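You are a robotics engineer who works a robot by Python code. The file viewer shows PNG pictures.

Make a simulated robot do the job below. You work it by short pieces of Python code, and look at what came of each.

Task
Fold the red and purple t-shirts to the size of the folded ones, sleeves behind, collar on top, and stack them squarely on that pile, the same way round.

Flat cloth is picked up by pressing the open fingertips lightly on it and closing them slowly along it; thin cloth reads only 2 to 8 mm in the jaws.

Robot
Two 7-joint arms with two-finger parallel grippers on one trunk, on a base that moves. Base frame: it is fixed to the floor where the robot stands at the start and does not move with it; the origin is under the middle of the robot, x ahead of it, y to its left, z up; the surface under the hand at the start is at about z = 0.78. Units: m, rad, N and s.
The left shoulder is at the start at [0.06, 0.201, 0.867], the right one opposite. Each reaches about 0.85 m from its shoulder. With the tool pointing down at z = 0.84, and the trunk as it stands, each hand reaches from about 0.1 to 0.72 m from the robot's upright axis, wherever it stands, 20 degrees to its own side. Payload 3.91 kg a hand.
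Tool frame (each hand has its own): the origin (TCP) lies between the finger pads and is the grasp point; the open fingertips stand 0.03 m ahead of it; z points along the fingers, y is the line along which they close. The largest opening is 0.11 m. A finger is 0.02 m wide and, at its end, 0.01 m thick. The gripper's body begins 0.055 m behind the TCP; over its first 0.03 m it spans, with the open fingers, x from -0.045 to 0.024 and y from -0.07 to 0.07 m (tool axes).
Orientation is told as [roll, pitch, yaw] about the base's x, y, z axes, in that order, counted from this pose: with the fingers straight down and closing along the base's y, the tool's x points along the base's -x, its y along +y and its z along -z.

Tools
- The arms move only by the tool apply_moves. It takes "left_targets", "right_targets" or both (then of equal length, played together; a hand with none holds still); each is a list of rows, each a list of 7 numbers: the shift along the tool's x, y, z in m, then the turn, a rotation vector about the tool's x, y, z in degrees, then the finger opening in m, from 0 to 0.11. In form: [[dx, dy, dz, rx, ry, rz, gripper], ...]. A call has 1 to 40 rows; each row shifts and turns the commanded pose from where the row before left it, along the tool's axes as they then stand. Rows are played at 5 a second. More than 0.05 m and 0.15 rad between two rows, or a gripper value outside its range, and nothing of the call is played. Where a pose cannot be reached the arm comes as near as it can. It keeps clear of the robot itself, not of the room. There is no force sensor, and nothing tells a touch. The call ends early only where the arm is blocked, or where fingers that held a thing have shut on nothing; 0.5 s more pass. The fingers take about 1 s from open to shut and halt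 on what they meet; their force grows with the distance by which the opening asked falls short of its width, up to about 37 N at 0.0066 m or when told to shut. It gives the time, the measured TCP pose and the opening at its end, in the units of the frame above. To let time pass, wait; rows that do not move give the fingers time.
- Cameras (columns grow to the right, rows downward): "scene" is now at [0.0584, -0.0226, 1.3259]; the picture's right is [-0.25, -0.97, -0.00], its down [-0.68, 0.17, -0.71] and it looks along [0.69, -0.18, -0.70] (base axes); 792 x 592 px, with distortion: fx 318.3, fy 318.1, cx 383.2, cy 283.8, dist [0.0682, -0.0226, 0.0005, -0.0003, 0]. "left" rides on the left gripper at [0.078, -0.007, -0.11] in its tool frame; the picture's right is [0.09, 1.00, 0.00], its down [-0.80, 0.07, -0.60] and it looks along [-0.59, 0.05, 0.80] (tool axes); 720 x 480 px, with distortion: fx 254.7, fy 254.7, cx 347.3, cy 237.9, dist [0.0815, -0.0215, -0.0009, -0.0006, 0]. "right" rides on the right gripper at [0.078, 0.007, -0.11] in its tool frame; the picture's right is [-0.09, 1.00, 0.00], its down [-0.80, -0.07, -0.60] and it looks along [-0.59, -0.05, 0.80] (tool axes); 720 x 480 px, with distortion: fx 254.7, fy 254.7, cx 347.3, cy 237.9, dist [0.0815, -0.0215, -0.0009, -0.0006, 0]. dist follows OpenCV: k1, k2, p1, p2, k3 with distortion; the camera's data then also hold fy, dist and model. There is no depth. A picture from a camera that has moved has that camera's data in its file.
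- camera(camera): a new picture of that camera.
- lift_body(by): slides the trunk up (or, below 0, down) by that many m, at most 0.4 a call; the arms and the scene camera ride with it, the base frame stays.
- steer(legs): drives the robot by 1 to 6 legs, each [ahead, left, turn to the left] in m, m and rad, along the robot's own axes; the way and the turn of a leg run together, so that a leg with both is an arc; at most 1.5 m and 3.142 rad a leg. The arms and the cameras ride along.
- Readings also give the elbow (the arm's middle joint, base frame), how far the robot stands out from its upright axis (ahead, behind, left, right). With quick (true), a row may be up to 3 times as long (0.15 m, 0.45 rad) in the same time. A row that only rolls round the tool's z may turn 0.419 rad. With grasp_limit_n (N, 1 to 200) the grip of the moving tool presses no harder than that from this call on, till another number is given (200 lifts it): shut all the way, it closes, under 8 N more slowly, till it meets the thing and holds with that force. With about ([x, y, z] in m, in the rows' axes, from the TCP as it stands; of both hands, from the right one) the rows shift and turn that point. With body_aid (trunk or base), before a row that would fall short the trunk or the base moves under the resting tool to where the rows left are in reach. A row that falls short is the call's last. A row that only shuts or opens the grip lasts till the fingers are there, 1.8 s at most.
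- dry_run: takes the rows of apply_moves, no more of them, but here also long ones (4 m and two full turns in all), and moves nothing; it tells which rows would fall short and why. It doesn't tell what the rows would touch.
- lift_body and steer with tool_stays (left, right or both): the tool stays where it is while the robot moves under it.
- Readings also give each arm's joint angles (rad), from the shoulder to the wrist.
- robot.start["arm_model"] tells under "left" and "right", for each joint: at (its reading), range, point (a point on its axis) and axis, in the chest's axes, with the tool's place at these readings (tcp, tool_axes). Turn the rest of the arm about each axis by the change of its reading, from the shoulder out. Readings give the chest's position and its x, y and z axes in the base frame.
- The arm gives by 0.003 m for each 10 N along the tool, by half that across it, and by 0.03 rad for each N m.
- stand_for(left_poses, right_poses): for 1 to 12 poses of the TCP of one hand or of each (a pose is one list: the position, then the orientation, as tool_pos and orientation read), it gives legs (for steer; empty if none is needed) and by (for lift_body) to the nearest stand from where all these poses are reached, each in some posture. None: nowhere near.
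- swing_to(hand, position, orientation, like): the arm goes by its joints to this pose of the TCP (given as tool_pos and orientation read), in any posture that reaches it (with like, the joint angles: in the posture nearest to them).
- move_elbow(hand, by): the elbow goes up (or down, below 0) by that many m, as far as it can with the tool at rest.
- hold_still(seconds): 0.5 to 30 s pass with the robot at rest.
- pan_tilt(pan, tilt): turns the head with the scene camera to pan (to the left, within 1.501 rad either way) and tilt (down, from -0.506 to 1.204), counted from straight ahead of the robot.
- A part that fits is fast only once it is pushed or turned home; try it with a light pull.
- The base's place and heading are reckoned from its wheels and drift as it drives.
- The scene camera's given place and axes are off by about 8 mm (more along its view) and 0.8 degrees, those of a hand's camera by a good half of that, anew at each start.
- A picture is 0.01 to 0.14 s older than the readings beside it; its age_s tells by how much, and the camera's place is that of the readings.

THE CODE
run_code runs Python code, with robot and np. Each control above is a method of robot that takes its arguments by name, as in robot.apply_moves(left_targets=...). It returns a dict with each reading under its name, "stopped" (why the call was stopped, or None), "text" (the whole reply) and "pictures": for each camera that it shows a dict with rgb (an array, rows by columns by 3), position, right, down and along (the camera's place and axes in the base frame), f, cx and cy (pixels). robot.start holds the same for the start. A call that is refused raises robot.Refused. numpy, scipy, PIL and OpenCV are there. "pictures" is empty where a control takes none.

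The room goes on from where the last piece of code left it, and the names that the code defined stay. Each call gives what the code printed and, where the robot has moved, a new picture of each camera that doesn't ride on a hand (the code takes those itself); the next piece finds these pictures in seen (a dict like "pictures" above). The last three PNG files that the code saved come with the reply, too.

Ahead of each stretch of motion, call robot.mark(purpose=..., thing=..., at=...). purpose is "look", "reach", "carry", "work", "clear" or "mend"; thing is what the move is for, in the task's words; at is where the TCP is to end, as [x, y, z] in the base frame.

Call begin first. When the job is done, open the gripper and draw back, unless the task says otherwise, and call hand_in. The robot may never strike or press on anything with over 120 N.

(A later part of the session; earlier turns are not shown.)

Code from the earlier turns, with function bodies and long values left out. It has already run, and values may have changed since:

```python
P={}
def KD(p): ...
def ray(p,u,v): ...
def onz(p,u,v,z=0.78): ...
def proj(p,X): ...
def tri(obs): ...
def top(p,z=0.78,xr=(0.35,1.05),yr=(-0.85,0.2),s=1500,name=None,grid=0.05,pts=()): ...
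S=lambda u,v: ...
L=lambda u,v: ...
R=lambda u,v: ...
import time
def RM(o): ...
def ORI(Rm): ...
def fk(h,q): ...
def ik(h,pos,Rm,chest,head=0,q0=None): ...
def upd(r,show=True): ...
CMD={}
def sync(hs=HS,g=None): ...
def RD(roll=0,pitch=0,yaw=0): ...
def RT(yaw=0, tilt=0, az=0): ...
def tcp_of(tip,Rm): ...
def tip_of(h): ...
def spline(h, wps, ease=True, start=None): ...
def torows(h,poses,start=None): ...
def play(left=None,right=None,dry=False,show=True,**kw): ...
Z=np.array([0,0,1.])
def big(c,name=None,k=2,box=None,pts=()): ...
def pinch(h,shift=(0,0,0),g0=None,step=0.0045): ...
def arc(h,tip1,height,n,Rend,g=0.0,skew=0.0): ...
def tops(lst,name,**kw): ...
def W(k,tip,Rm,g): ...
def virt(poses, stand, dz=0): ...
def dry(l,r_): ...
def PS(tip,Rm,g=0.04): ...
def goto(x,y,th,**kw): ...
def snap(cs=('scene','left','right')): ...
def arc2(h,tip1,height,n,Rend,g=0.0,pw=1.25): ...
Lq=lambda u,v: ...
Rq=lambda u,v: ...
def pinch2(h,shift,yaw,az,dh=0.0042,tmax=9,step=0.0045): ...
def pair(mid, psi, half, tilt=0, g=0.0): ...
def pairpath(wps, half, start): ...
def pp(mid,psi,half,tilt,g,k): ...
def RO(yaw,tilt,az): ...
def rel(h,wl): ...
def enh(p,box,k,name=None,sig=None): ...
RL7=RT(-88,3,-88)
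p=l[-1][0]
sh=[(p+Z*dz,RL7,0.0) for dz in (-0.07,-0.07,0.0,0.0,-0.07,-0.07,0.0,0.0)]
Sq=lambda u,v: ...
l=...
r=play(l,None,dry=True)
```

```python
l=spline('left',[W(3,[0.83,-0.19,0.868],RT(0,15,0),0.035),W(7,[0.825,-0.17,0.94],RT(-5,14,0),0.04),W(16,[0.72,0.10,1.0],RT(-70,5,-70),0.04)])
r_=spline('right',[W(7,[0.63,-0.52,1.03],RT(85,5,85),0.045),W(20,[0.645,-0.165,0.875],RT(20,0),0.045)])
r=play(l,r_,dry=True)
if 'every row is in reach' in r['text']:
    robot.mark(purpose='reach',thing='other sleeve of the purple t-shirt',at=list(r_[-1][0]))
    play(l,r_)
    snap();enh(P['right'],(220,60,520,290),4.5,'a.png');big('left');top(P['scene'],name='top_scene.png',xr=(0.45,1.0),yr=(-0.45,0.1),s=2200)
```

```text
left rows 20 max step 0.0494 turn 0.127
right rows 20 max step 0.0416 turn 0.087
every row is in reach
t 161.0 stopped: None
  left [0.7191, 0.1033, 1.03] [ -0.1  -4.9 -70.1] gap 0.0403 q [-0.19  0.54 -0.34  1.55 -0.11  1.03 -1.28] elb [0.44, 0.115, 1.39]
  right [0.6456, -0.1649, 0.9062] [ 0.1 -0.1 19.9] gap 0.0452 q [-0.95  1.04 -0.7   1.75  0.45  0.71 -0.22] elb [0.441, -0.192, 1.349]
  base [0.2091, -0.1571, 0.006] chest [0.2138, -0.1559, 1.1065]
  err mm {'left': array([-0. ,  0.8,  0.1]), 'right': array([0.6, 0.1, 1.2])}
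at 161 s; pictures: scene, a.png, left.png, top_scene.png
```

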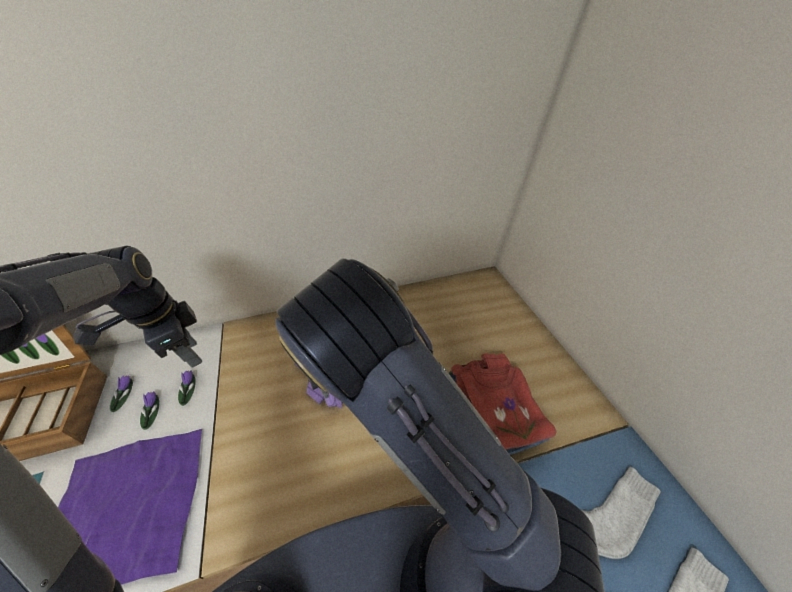

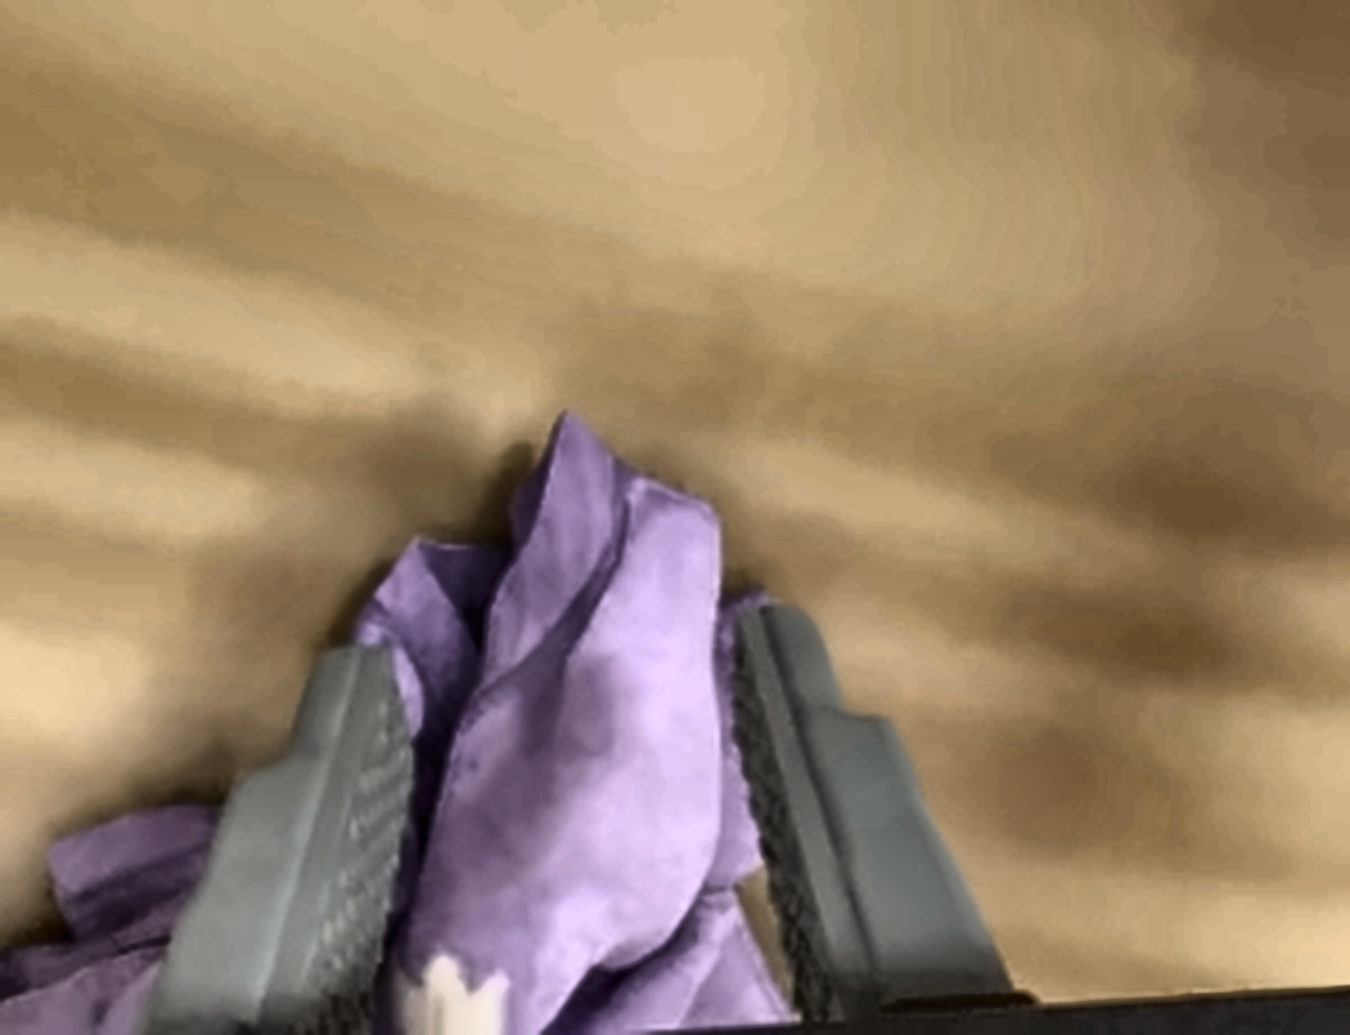

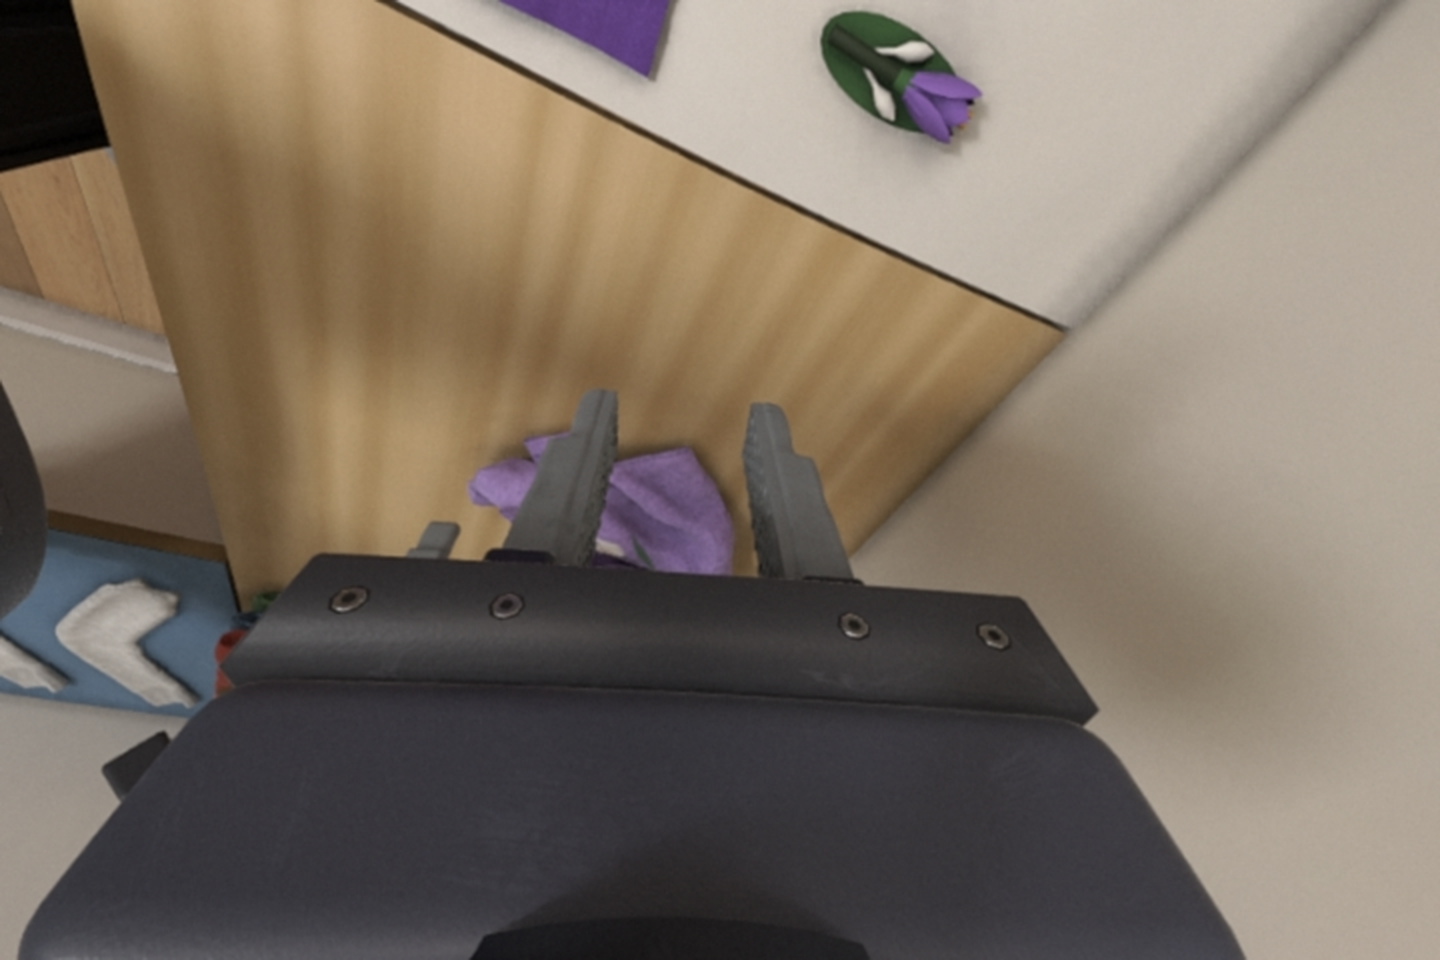

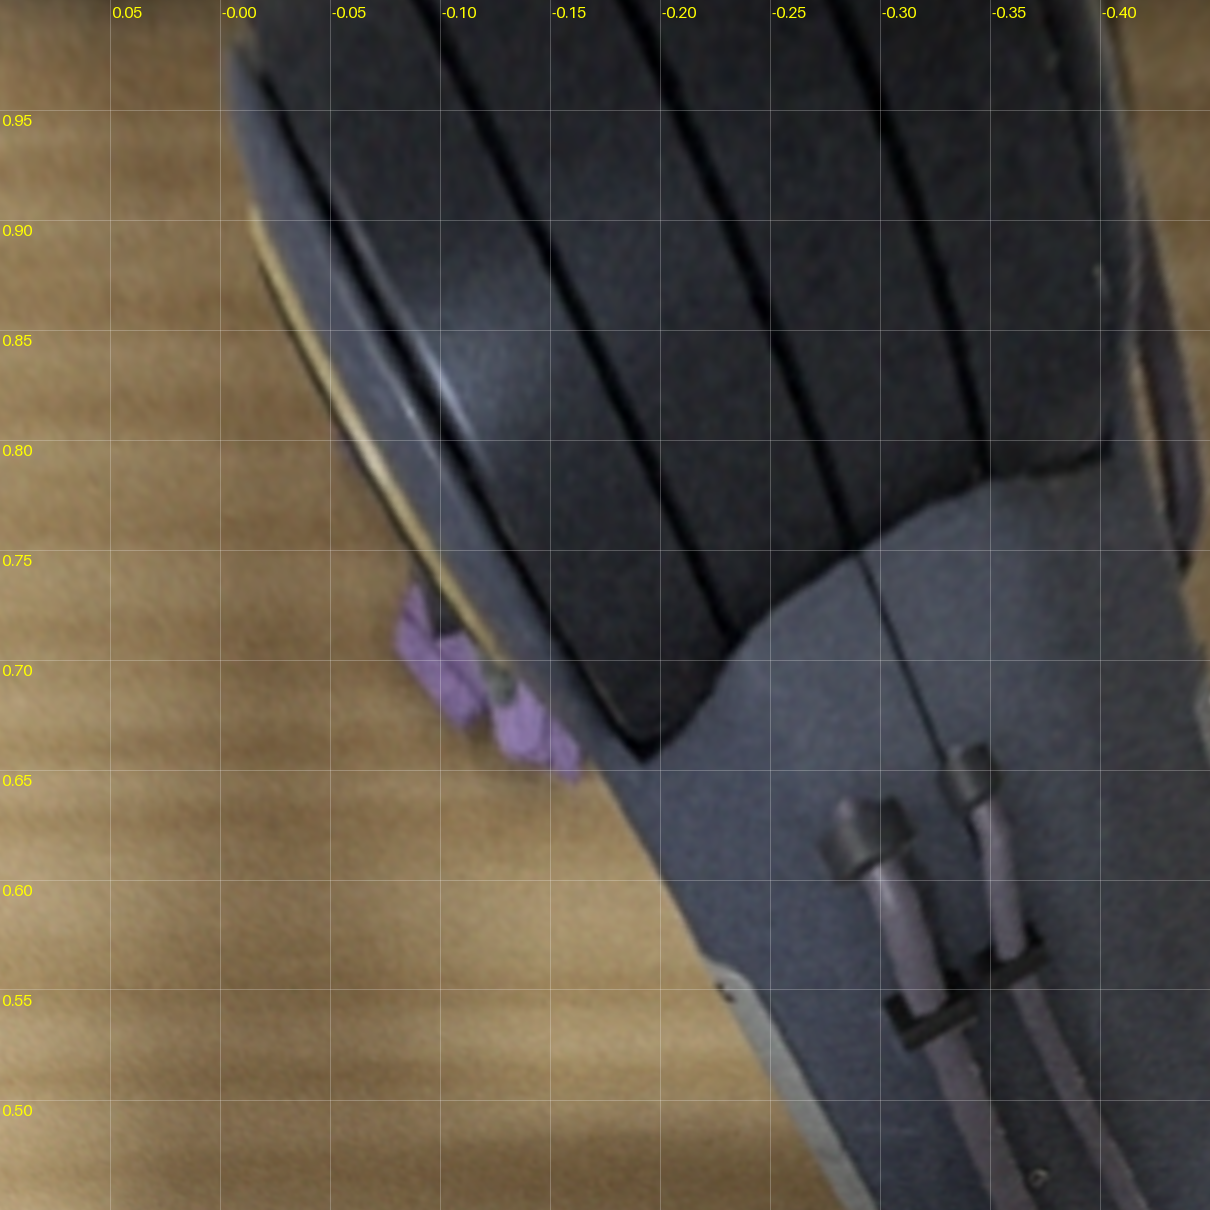

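```python
Ra=lambda u,v:(P['right'],220+(u+.5)/4.5-.5,60+(v+.5)/4.5-.5)
def Stop(x,y,z=0.78):
    u,v=proj(P['scene'],np.array([x,y,z]))[0];return (P['scene'],u,v)
print('tip',tri([Ra(567,410),Stop(0.644,-0.161),Lq(472,498)]),tri([Ra(567,410),Lq(472,498)]))
print('shoulder',tri([Ra(716,515),Stop(0.656,-0.131),Lq(482,472)]))
print('neck',onz(*Ra(420,540),0.79),onz(*Ra(505,548),0.785),'hem',onz(*Ra(760,590),0.785))
big('left',k=8,box=(215,200,325,280));big('right',k=8,box=(290,130,410,230))
```

```text
tip (array([ 0.6344, -0.1671,  0.8096]), [0.0042, 0.0068, 0.0084]) (array([ 0.6362, -0.171 ,  0.809 ]), [0.0055, 0.0055])
shoulder (array([ 0.6421, -0.136 ,  0.8113]), [0.0021, 0.0034, 0.0024])
neck [ 0.6697 -0.1904  0.79  ] [ 0.669  -0.1728  0.785 ] hem [ 0.6643 -0.117   0.785 ]
at 161 s; pictures: left.png, right.png
```

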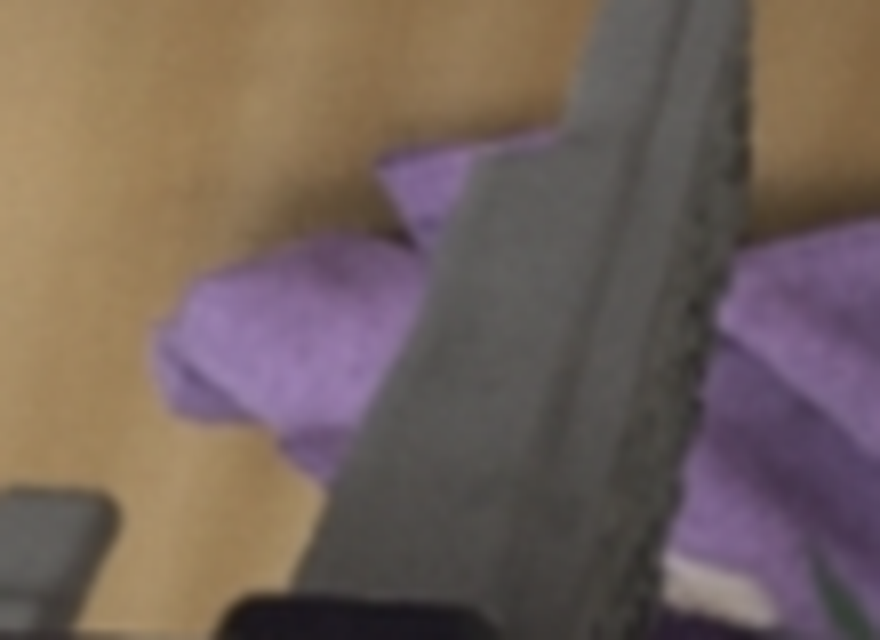

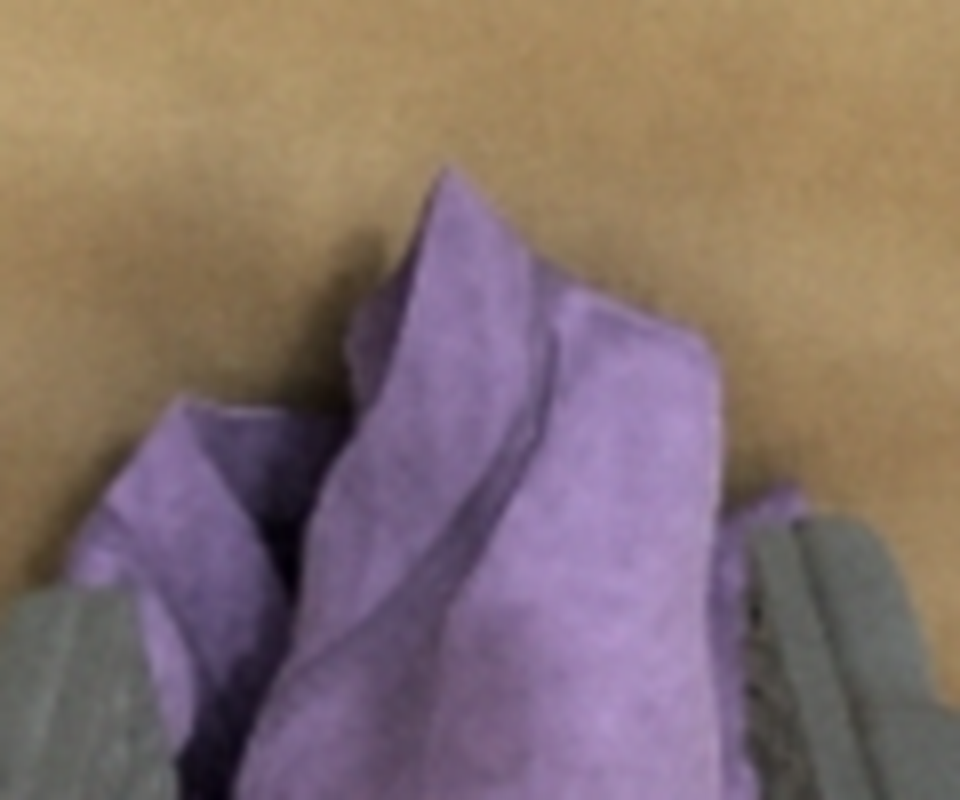

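```python
r_=spline('right',[W(7,[0.69,-0.075,0.855],RT(5,0),0.036)])
robot.mark(purpose='reach',thing='other sleeve of the purple t-shirt',at=list(r_[-1][0]))
play(None,r_)
snap();enh(P['right'],(200,80,500,295),4.5,'a.png');top(P['right'],z=0.785,name='b.png',xr=(0.62,0.82),yr=(-0.22,-0.02),s=5000,grid=0.01);big('left',k=6,box=(215,200,385,290))
```

```text
t 162.8 stopped: None
  left [0.7192, 0.1036, 1.0299] [ -0.1  -4.9 -70.1] gap 0.0403 q [-0.19  0.54 -0.34  1.55 -0.11  1.03 -1.28] elb [0.44, 0.115, 1.39]
  right [0.6906, -0.075, 0.885] [0.1 0.2 5.1] gap 0.0361 q [-0.97  1.28 -0.71  1.38  0.53  0.89  0.16] elb [0.455, -0.138, 1.288]
  base [0.2091, -0.1571, 0.006] chest [0.214, -0.1555, 1.1065]
  err mm {'right': array([0.6, 0. , 0. ])}
at 163 s; pictures: scene, a.png, b.png, left.png
```

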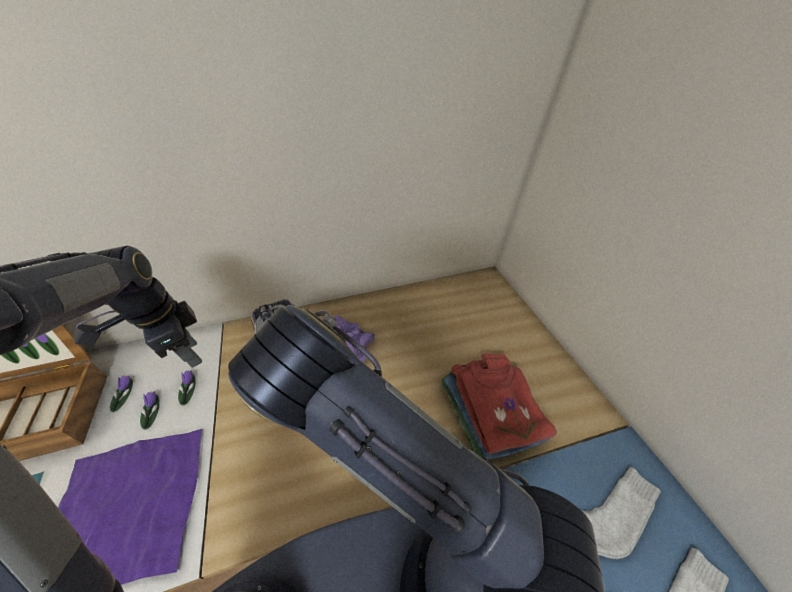

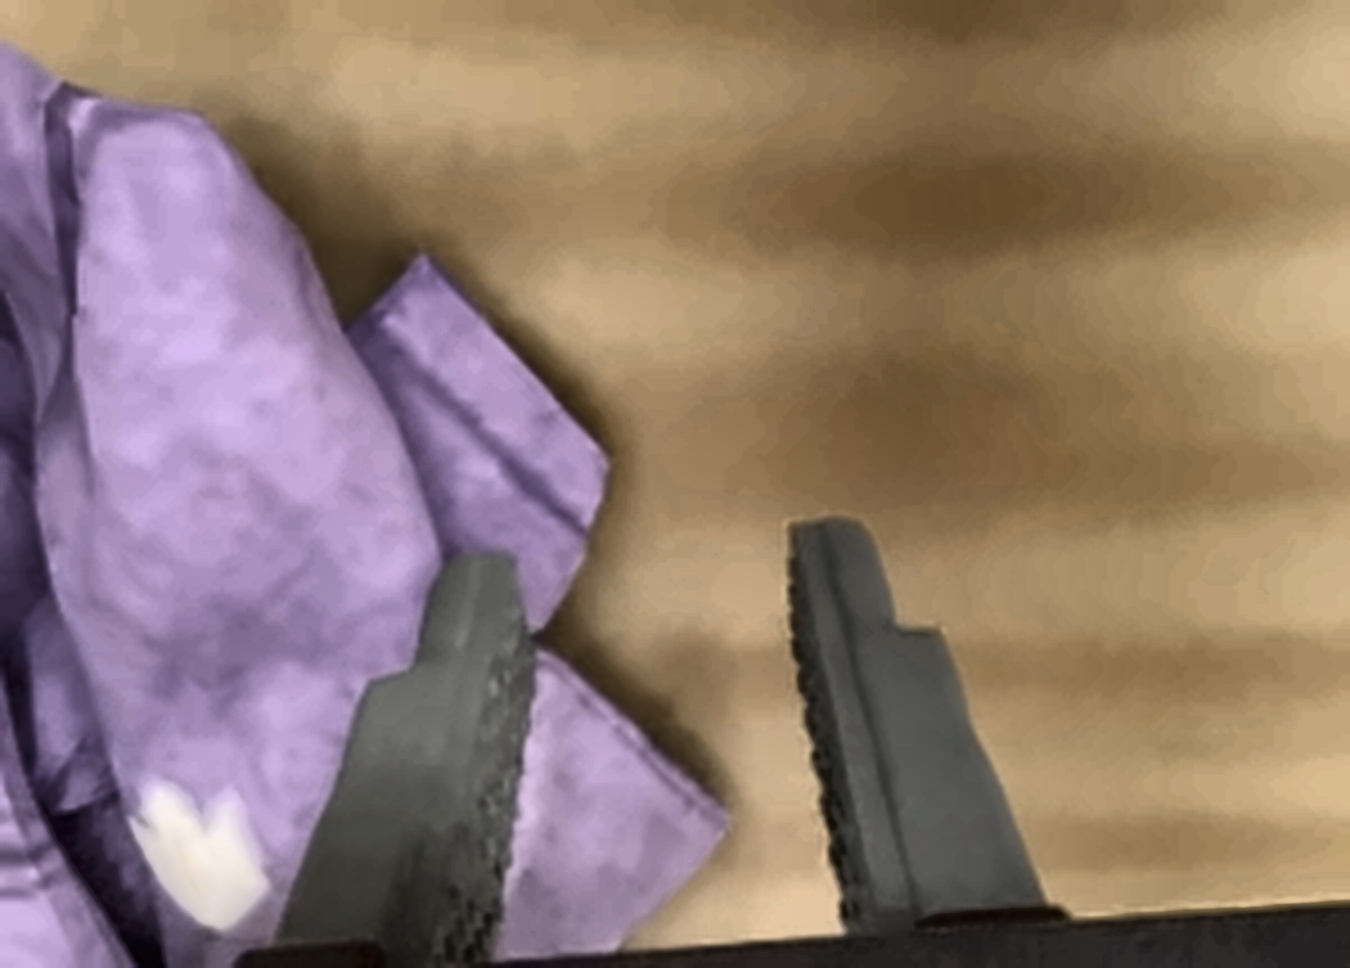

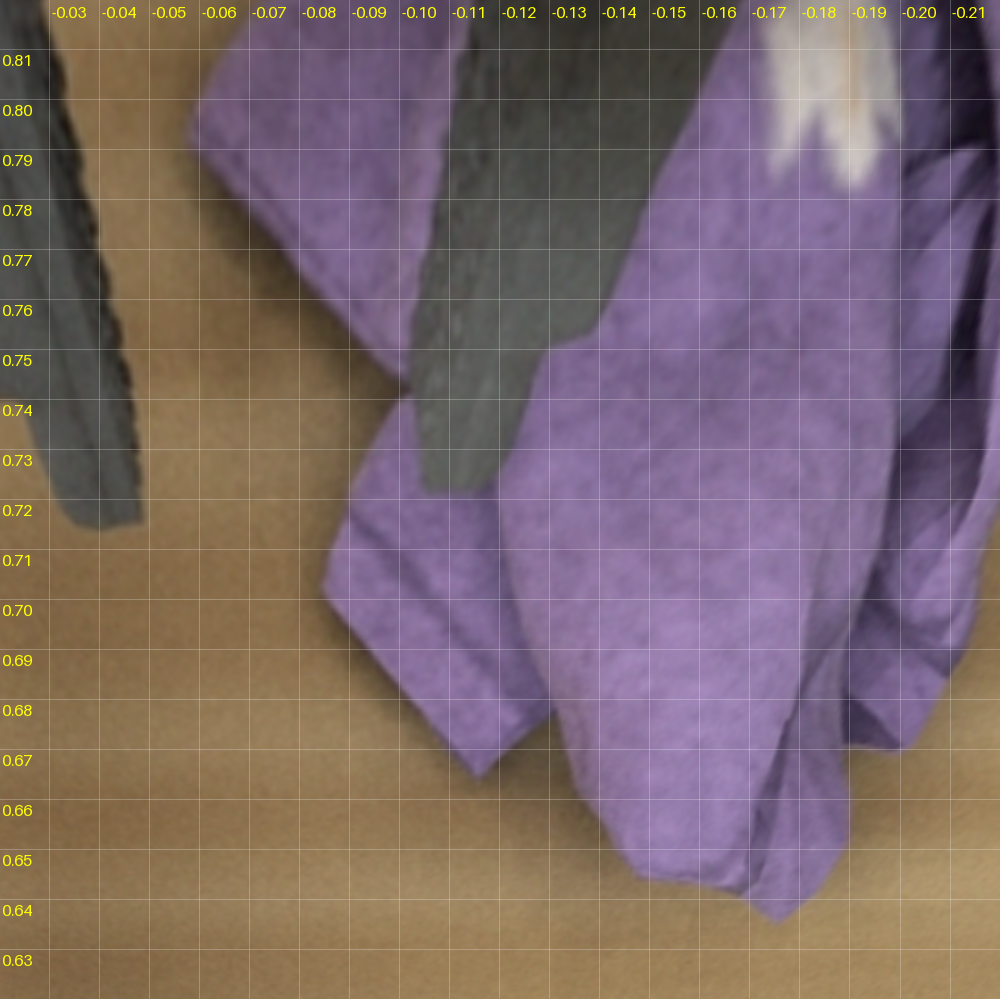

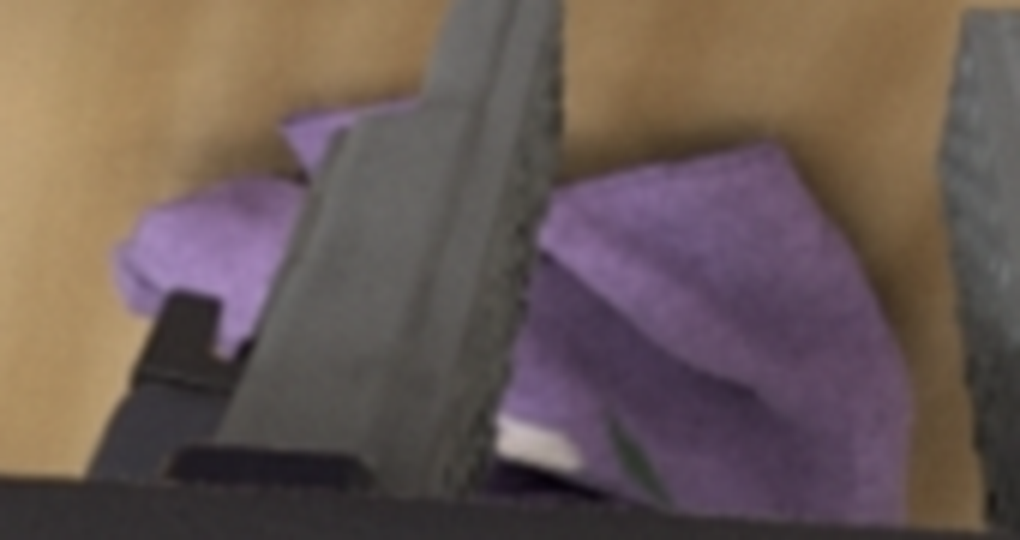

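```python
N=np.array([0.64,-0.77,0]);gr=np.array([0.684,-0.107,0]);RR8=RT(40,4,-50)
r_=spline('right',[W(5,gr-N*0.016+Z*0.808,RR8,0.029),W(7,gr-N*0.010+Z*0.793,RR8,0.029),W(9,gr+Z*0.789,RR8,0.029),W(11,gr+Z*0.7785,RR8,0.029)])
r=play(None,r_,dry=True)
if 'every row is in reach' in r['text']:
    play(None,r_)
    snap(['right']);big('right',name='a.png',k=5,box=(230,110,460,290))
```

```text
right rows 11 max step 0.0131 turn 0.123
every row is in reach
t 165.5 stopped: None
  left [0.7188, 0.1035, 1.03] [ -0.1  -4.9 -70.1] gap 0.0403 q [-0.19  0.54 -0.34  1.55 -0.11  1.02 -1.28] elb [0.44, 0.115, 1.391]
  right [0.684, -0.1051, 0.8124] [-4.4 -0.1 39.9] gap 0.03 q [-0.87  1.36 -0.58  1.45  0.36  0.64 -0.35] elb [0.484, -0.143, 1.261]
  base [0.2091, -0.1571, 0.006] chest [0.2133, -0.1556, 1.1068]
  err mm {'right': array([1.3, 0.3, 4. ])}
at 166 s; pictures: scene, a.png
```

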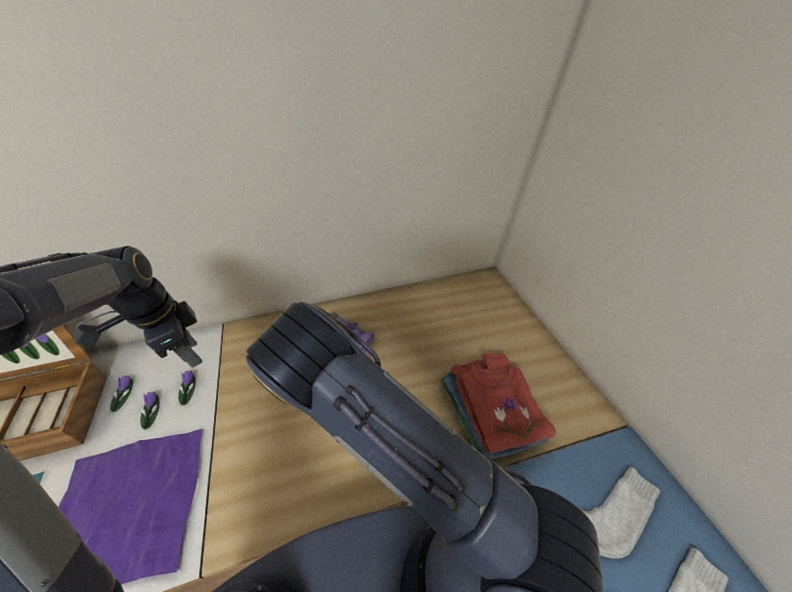

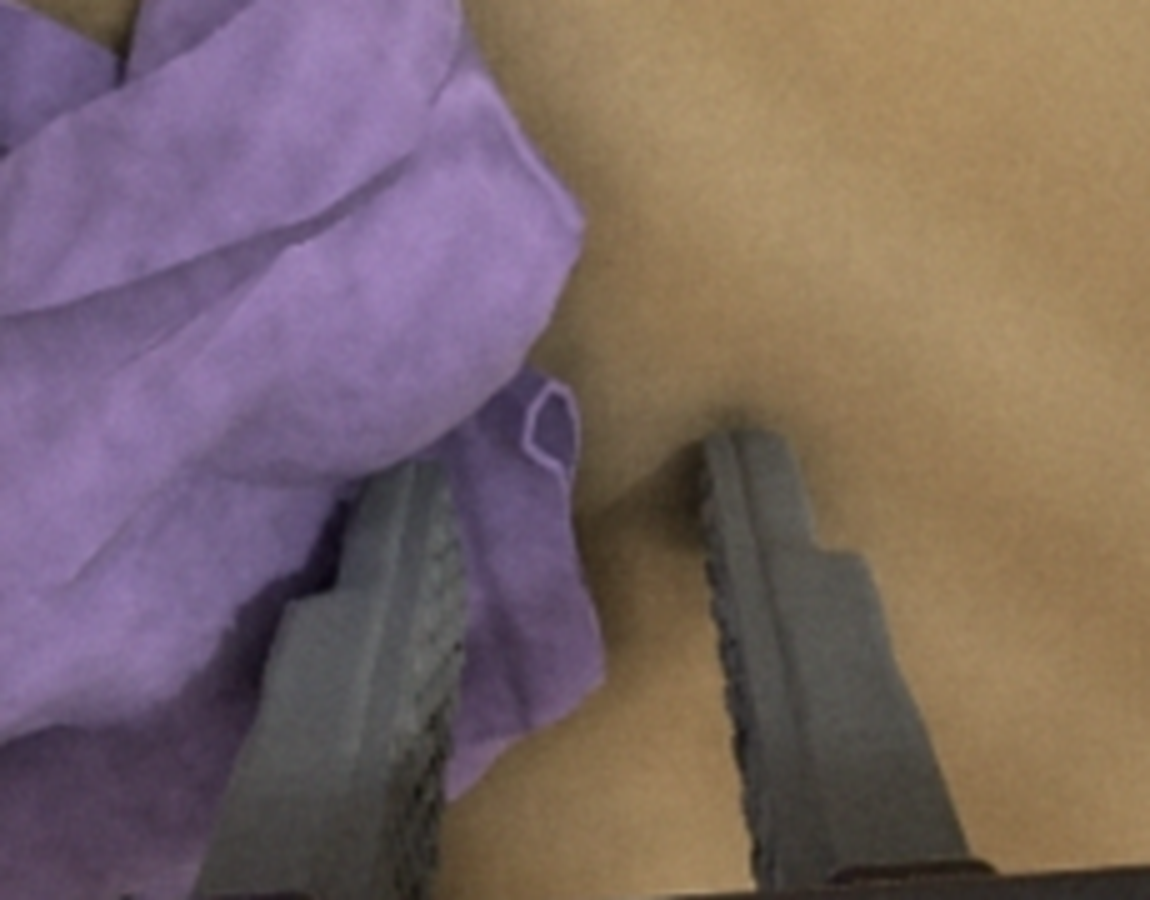

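```python
robot.mark(purpose='work',thing='pinch the corner of the purple t-shirt',at=list(CMD['right'][0]))
play(None,pinch('right',N*0.003+Z*0.001))
snap(['right']);big('right',name='a.png',k=5,box=(230,110,460,290))
```

```text
t 172.4 stopped: None
  left [0.7189, 0.1035, 1.0301] [ -0.1  -4.9 -70.1] gap 0.0403 q [-0.19  0.54 -0.34  1.55 -0.11  1.03 -1.28] elb [0.44, 0.115, 1.39]
  right [0.6862, -0.107, 0.8134] [-4.1 -0.1 40. ] gap 0.0027 q [-0.86  1.35 -0.58  1.45  0.36  0.64 -0.36] elb [0.486, -0.146, 1.262]
  base [0.2091, -0.1571, 0.006] chest [0.2135, -0.1557, 1.1067]
  err mm {'right': array([1.6, 0.7, 4. ])}
at 172 s; pictures: scene, a.png
```

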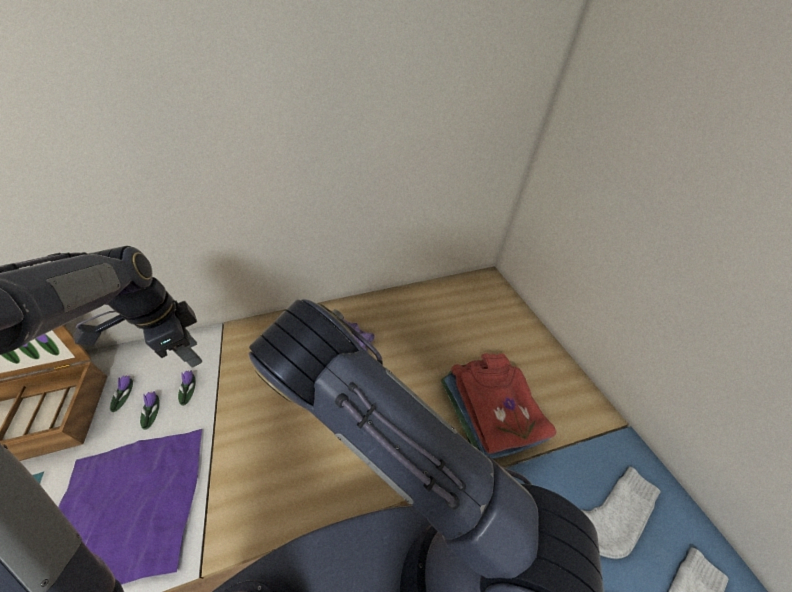

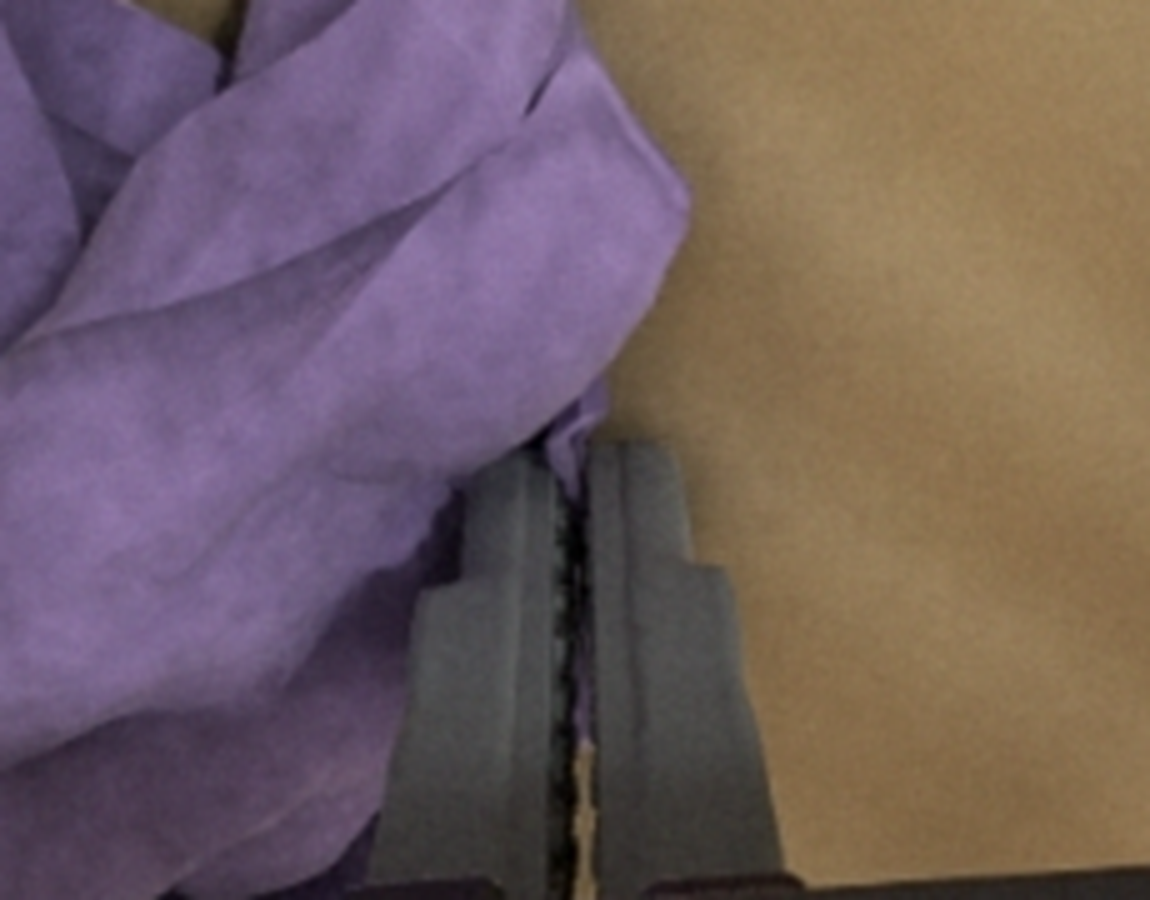

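```python
r_=spline('right',[W(4,[0.68,-0.10,0.83],RT(42,0),0.0),W(14,[0.69,-0.14,1.08],RT(65,25,80),0.0),W(26,[0.68,-0.19,1.40],RT(85,60,85),0.0)])
r=play(None,r_,dry=True)
if 'every row is in reach' in r['text']:
    robot.mark(purpose='work',thing='lift the purple t-shirt to open it out',at=list(r_[-1][0]))
    play(None,r_)
    time.sleep(1.5)
    snap();enh(P['scene'],(220,90,440,440),3.5,'a.png');big('left');big('right')
```

```text
right rows 26 max step 0.0285 turn 0.059
every row is in reach
t 178.8 stopped: None
  left [0.7191, 0.1026, 1.0302] [ -0.1  -4.9 -70.1] gap 0.0403 q [-0.19  0.54 -0.34  1.55 -0.11  1.02 -1.28] elb [0.44, 0.115, 1.391]
  right [0.6774, -0.2163, 1.4158] [  0.6 -60.   84.5] gap 0.0027 q [-0.47  0.3  -0.31  1.03  0.75  1.56 -1.21] elb [0.363, -0.425, 1.426]
  base [0.2091, -0.1571, 0.006] chest [0.2137, -0.1567, 1.1071]
  err mm {'right': array([-0.3, -0.4,  0.8])}
at 179 s; pictures: scene, a.png, left.png, right.png
```

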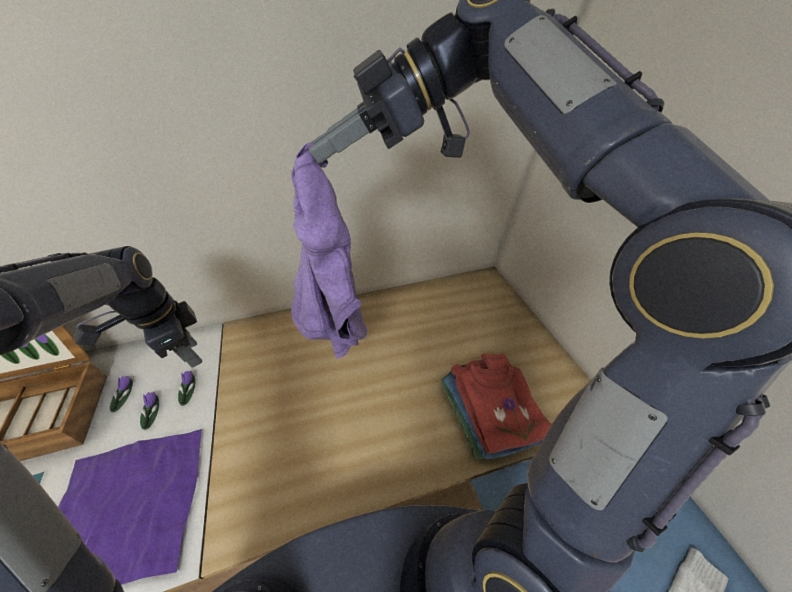

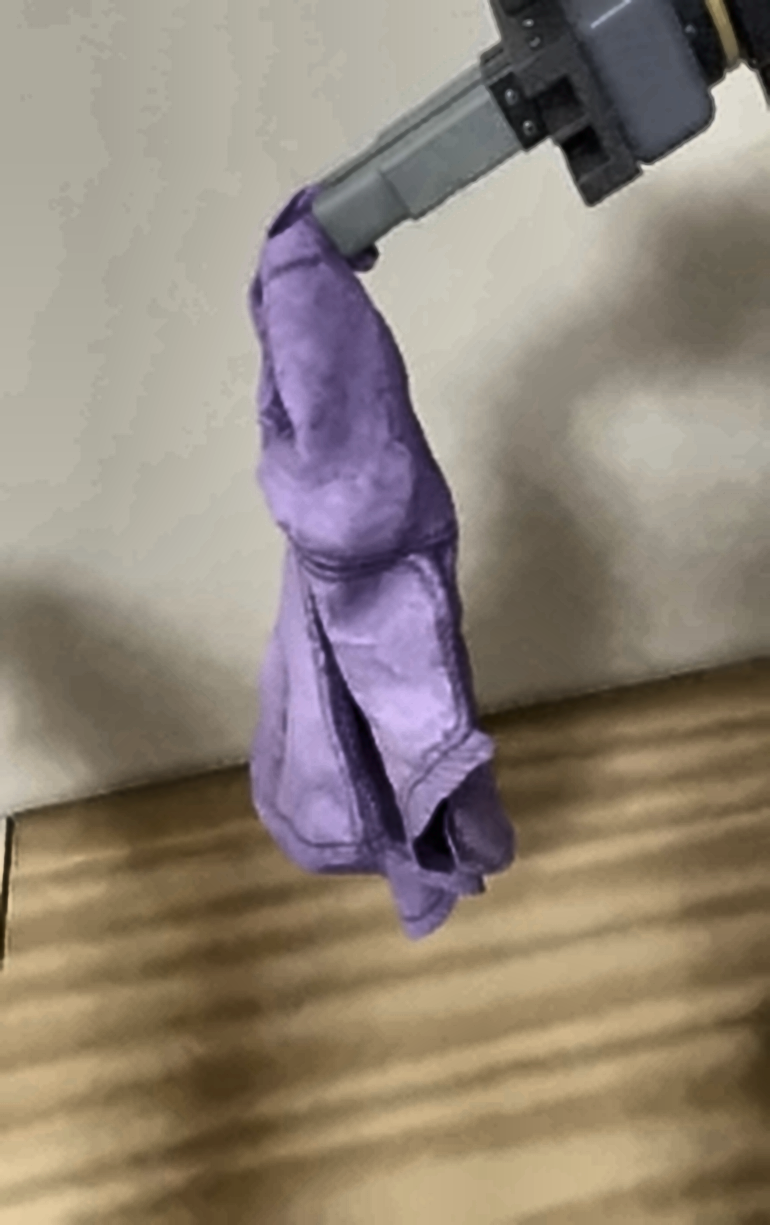

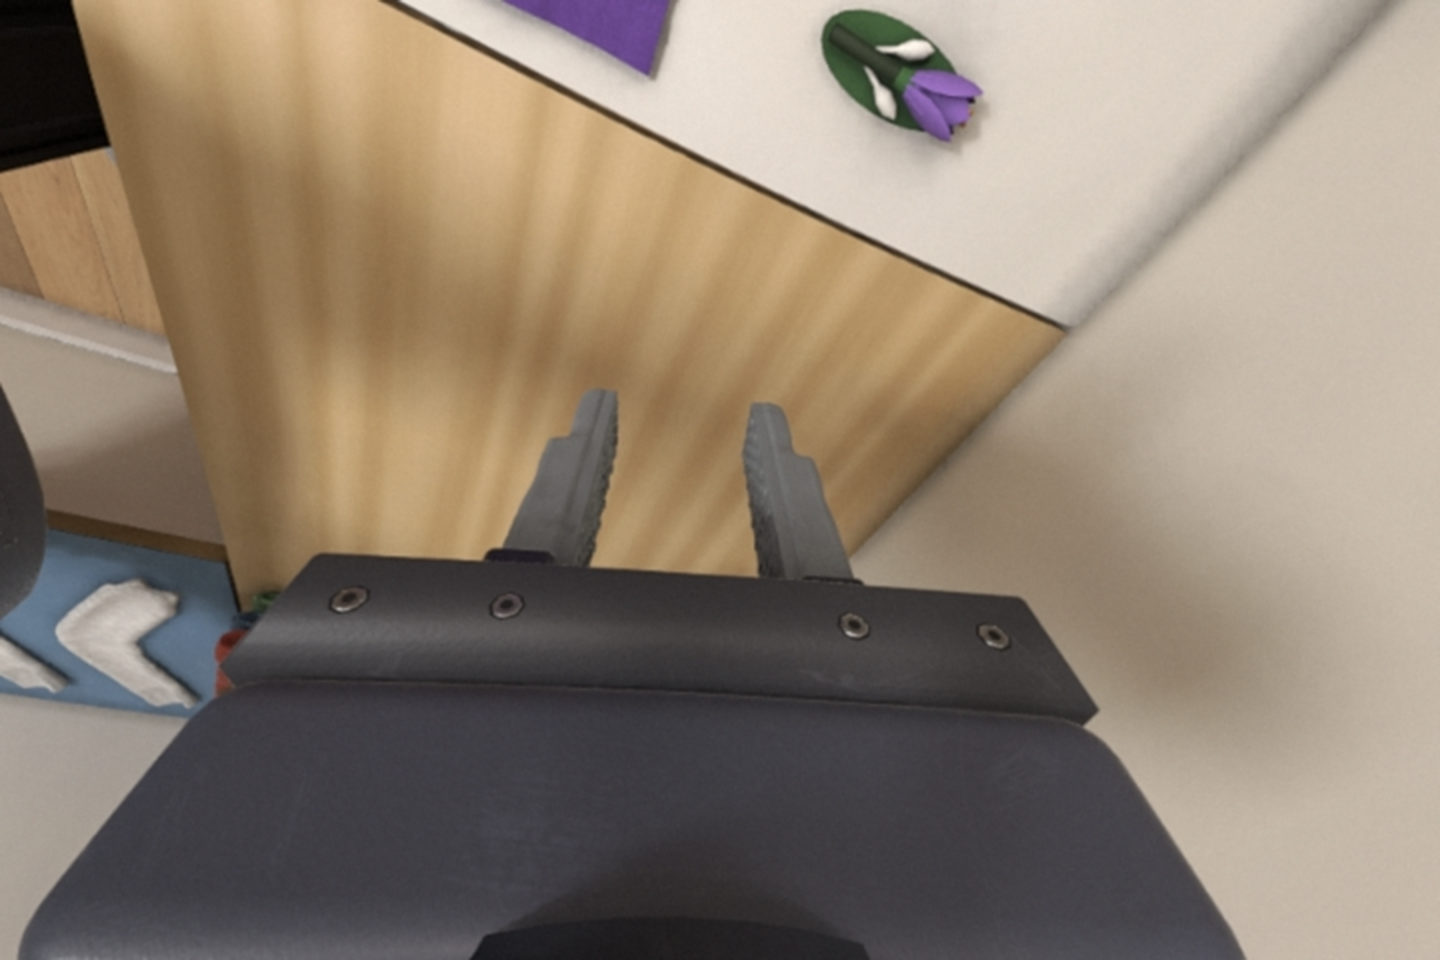

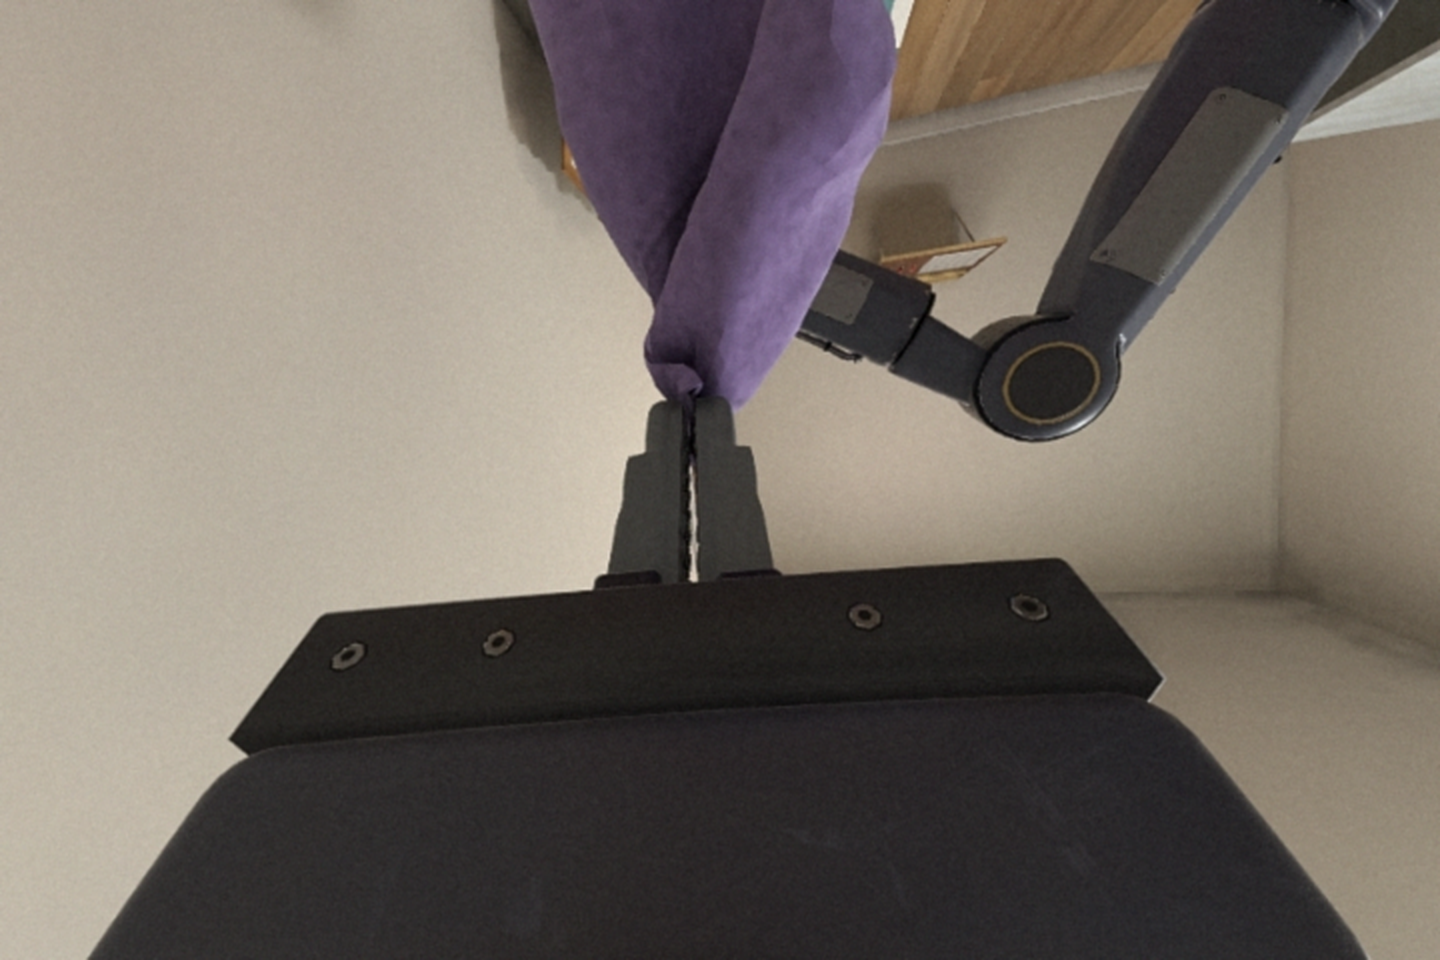

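```python
Se=lambda u,v:(P['scene'],220+(u+.5)/3.5-.5,90+(v+.5)/3.5-.5)
def onx(o,x):
    a,d=ray(*o);return a+d*(x-a[0])/d[0]
for n,uv in dict(low=(418,938),right=(512,860),tip2=(483,890),neck=(492,740),hemL=(350,868),top=(320,225)).items():
    print(n,[onx(Se(*uv),x) for x in(0.62,0.68,0.74)])
enh(P['scene'],(280,270,380,370),10,'a.png')
```

```text
low [array([ 0.62  , -0.1778,  1.0353]), array([ 0.68  , -0.1777,  0.9439]), array([ 0.74  , -0.1776,  0.8525])]
right [array([ 0.62  , -0.2322,  1.0882]), array([ 0.68  , -0.2415,  1.006 ]), array([ 0.74  , -0.2508,  0.9238])]
tip2 [array([ 0.62  , -0.2156,  1.067 ]), array([ 0.68  , -0.2221,  0.9812]), array([ 0.74  , -0.2285,  0.8953])]
neck [array([ 0.62  , -0.2263,  1.183 ]), array([ 0.68  , -0.2346,  1.117 ]), array([ 0.74  , -0.2428,  1.0511])]
hemL [array([ 0.62  , -0.1508,  1.1086]), array([ 0.68  , -0.1461,  1.0298]), array([ 0.74  , -0.1413,  0.9511])]
top [array([ 0.62 , -0.186,  1.425]), array([ 0.68  , -0.1873,  1.4006]), array([ 0.74  , -0.1886,  1.3763])]
at 179 s; pictures: a.png
```

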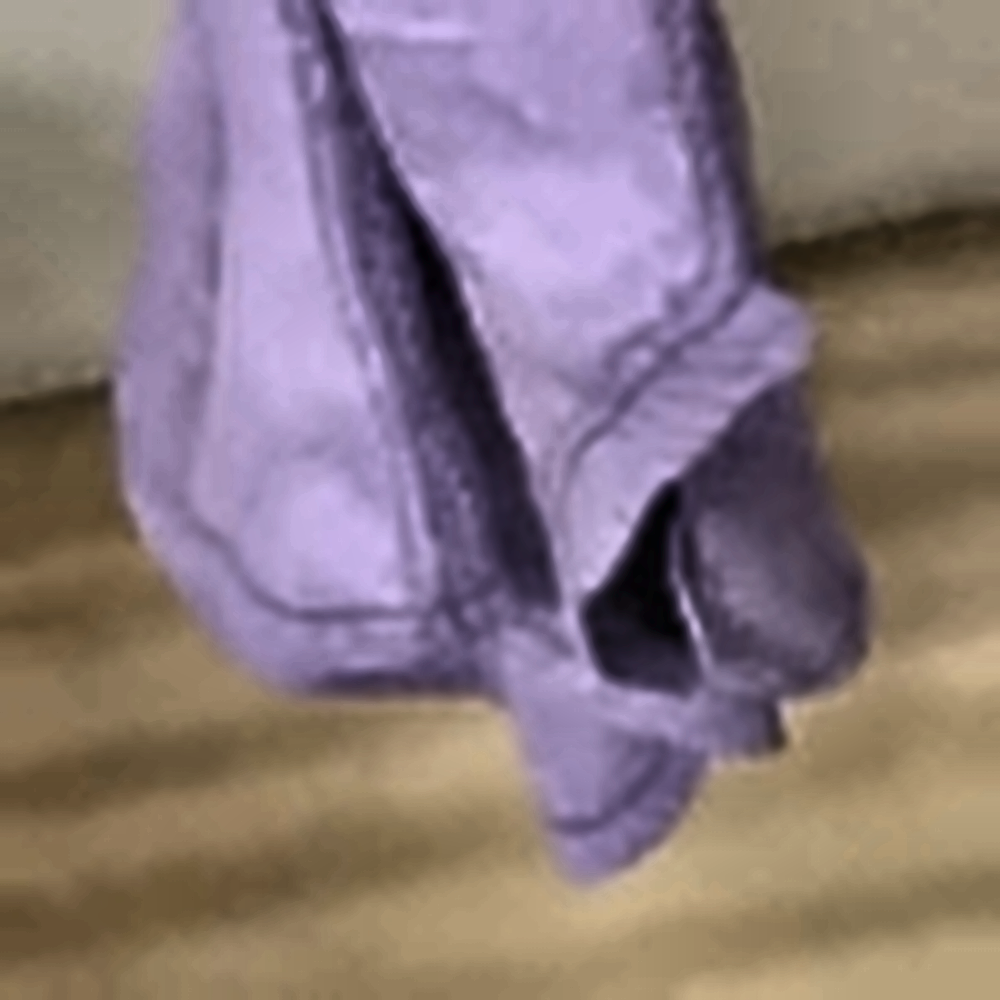

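```python
RL9=RT(-90,75,-90)
l=spline('left',[W(11,[0.70,-0.065,0.925],RL9,0.05)])
r=play(l,None,dry=True)
if 'every row is in reach' in r['text']:
    robot.mark(purpose='reach',thing='hanging cuff of the purple t-shirt',at=list(l[-1][0]))
    play(l,None)
    snap();enh(P['scene'],(260,250,390,400),7,'a.png');big('left')
```

```text
left rows 11 max step 0.0155 turn 0.115
every row is in reach
t 181.5 stopped: None
  left [0.6998, -0.0356, 0.9328] [  0.9 -75.  -90.7] gap 0.0513 q [ 0.55  1.01  0.31  1.58  0.72  1.09 -2.42] elb [0.513, 0.248, 1.224]
  right [0.6774, -0.2155, 1.4158] [  0.6 -60.   84.5] gap 0.0027 q [-0.47  0.3  -0.31  1.03  0.75  1.57 -1.21] elb [0.363, -0.425, 1.425]
  base [0.2091, -0.1571, 0.006] chest [0.214, -0.1563, 1.1064]
  err mm {'left': array([-0.2,  0.4,  0. ])}
at 182 s; pictures: scene, a.png, left.png
```

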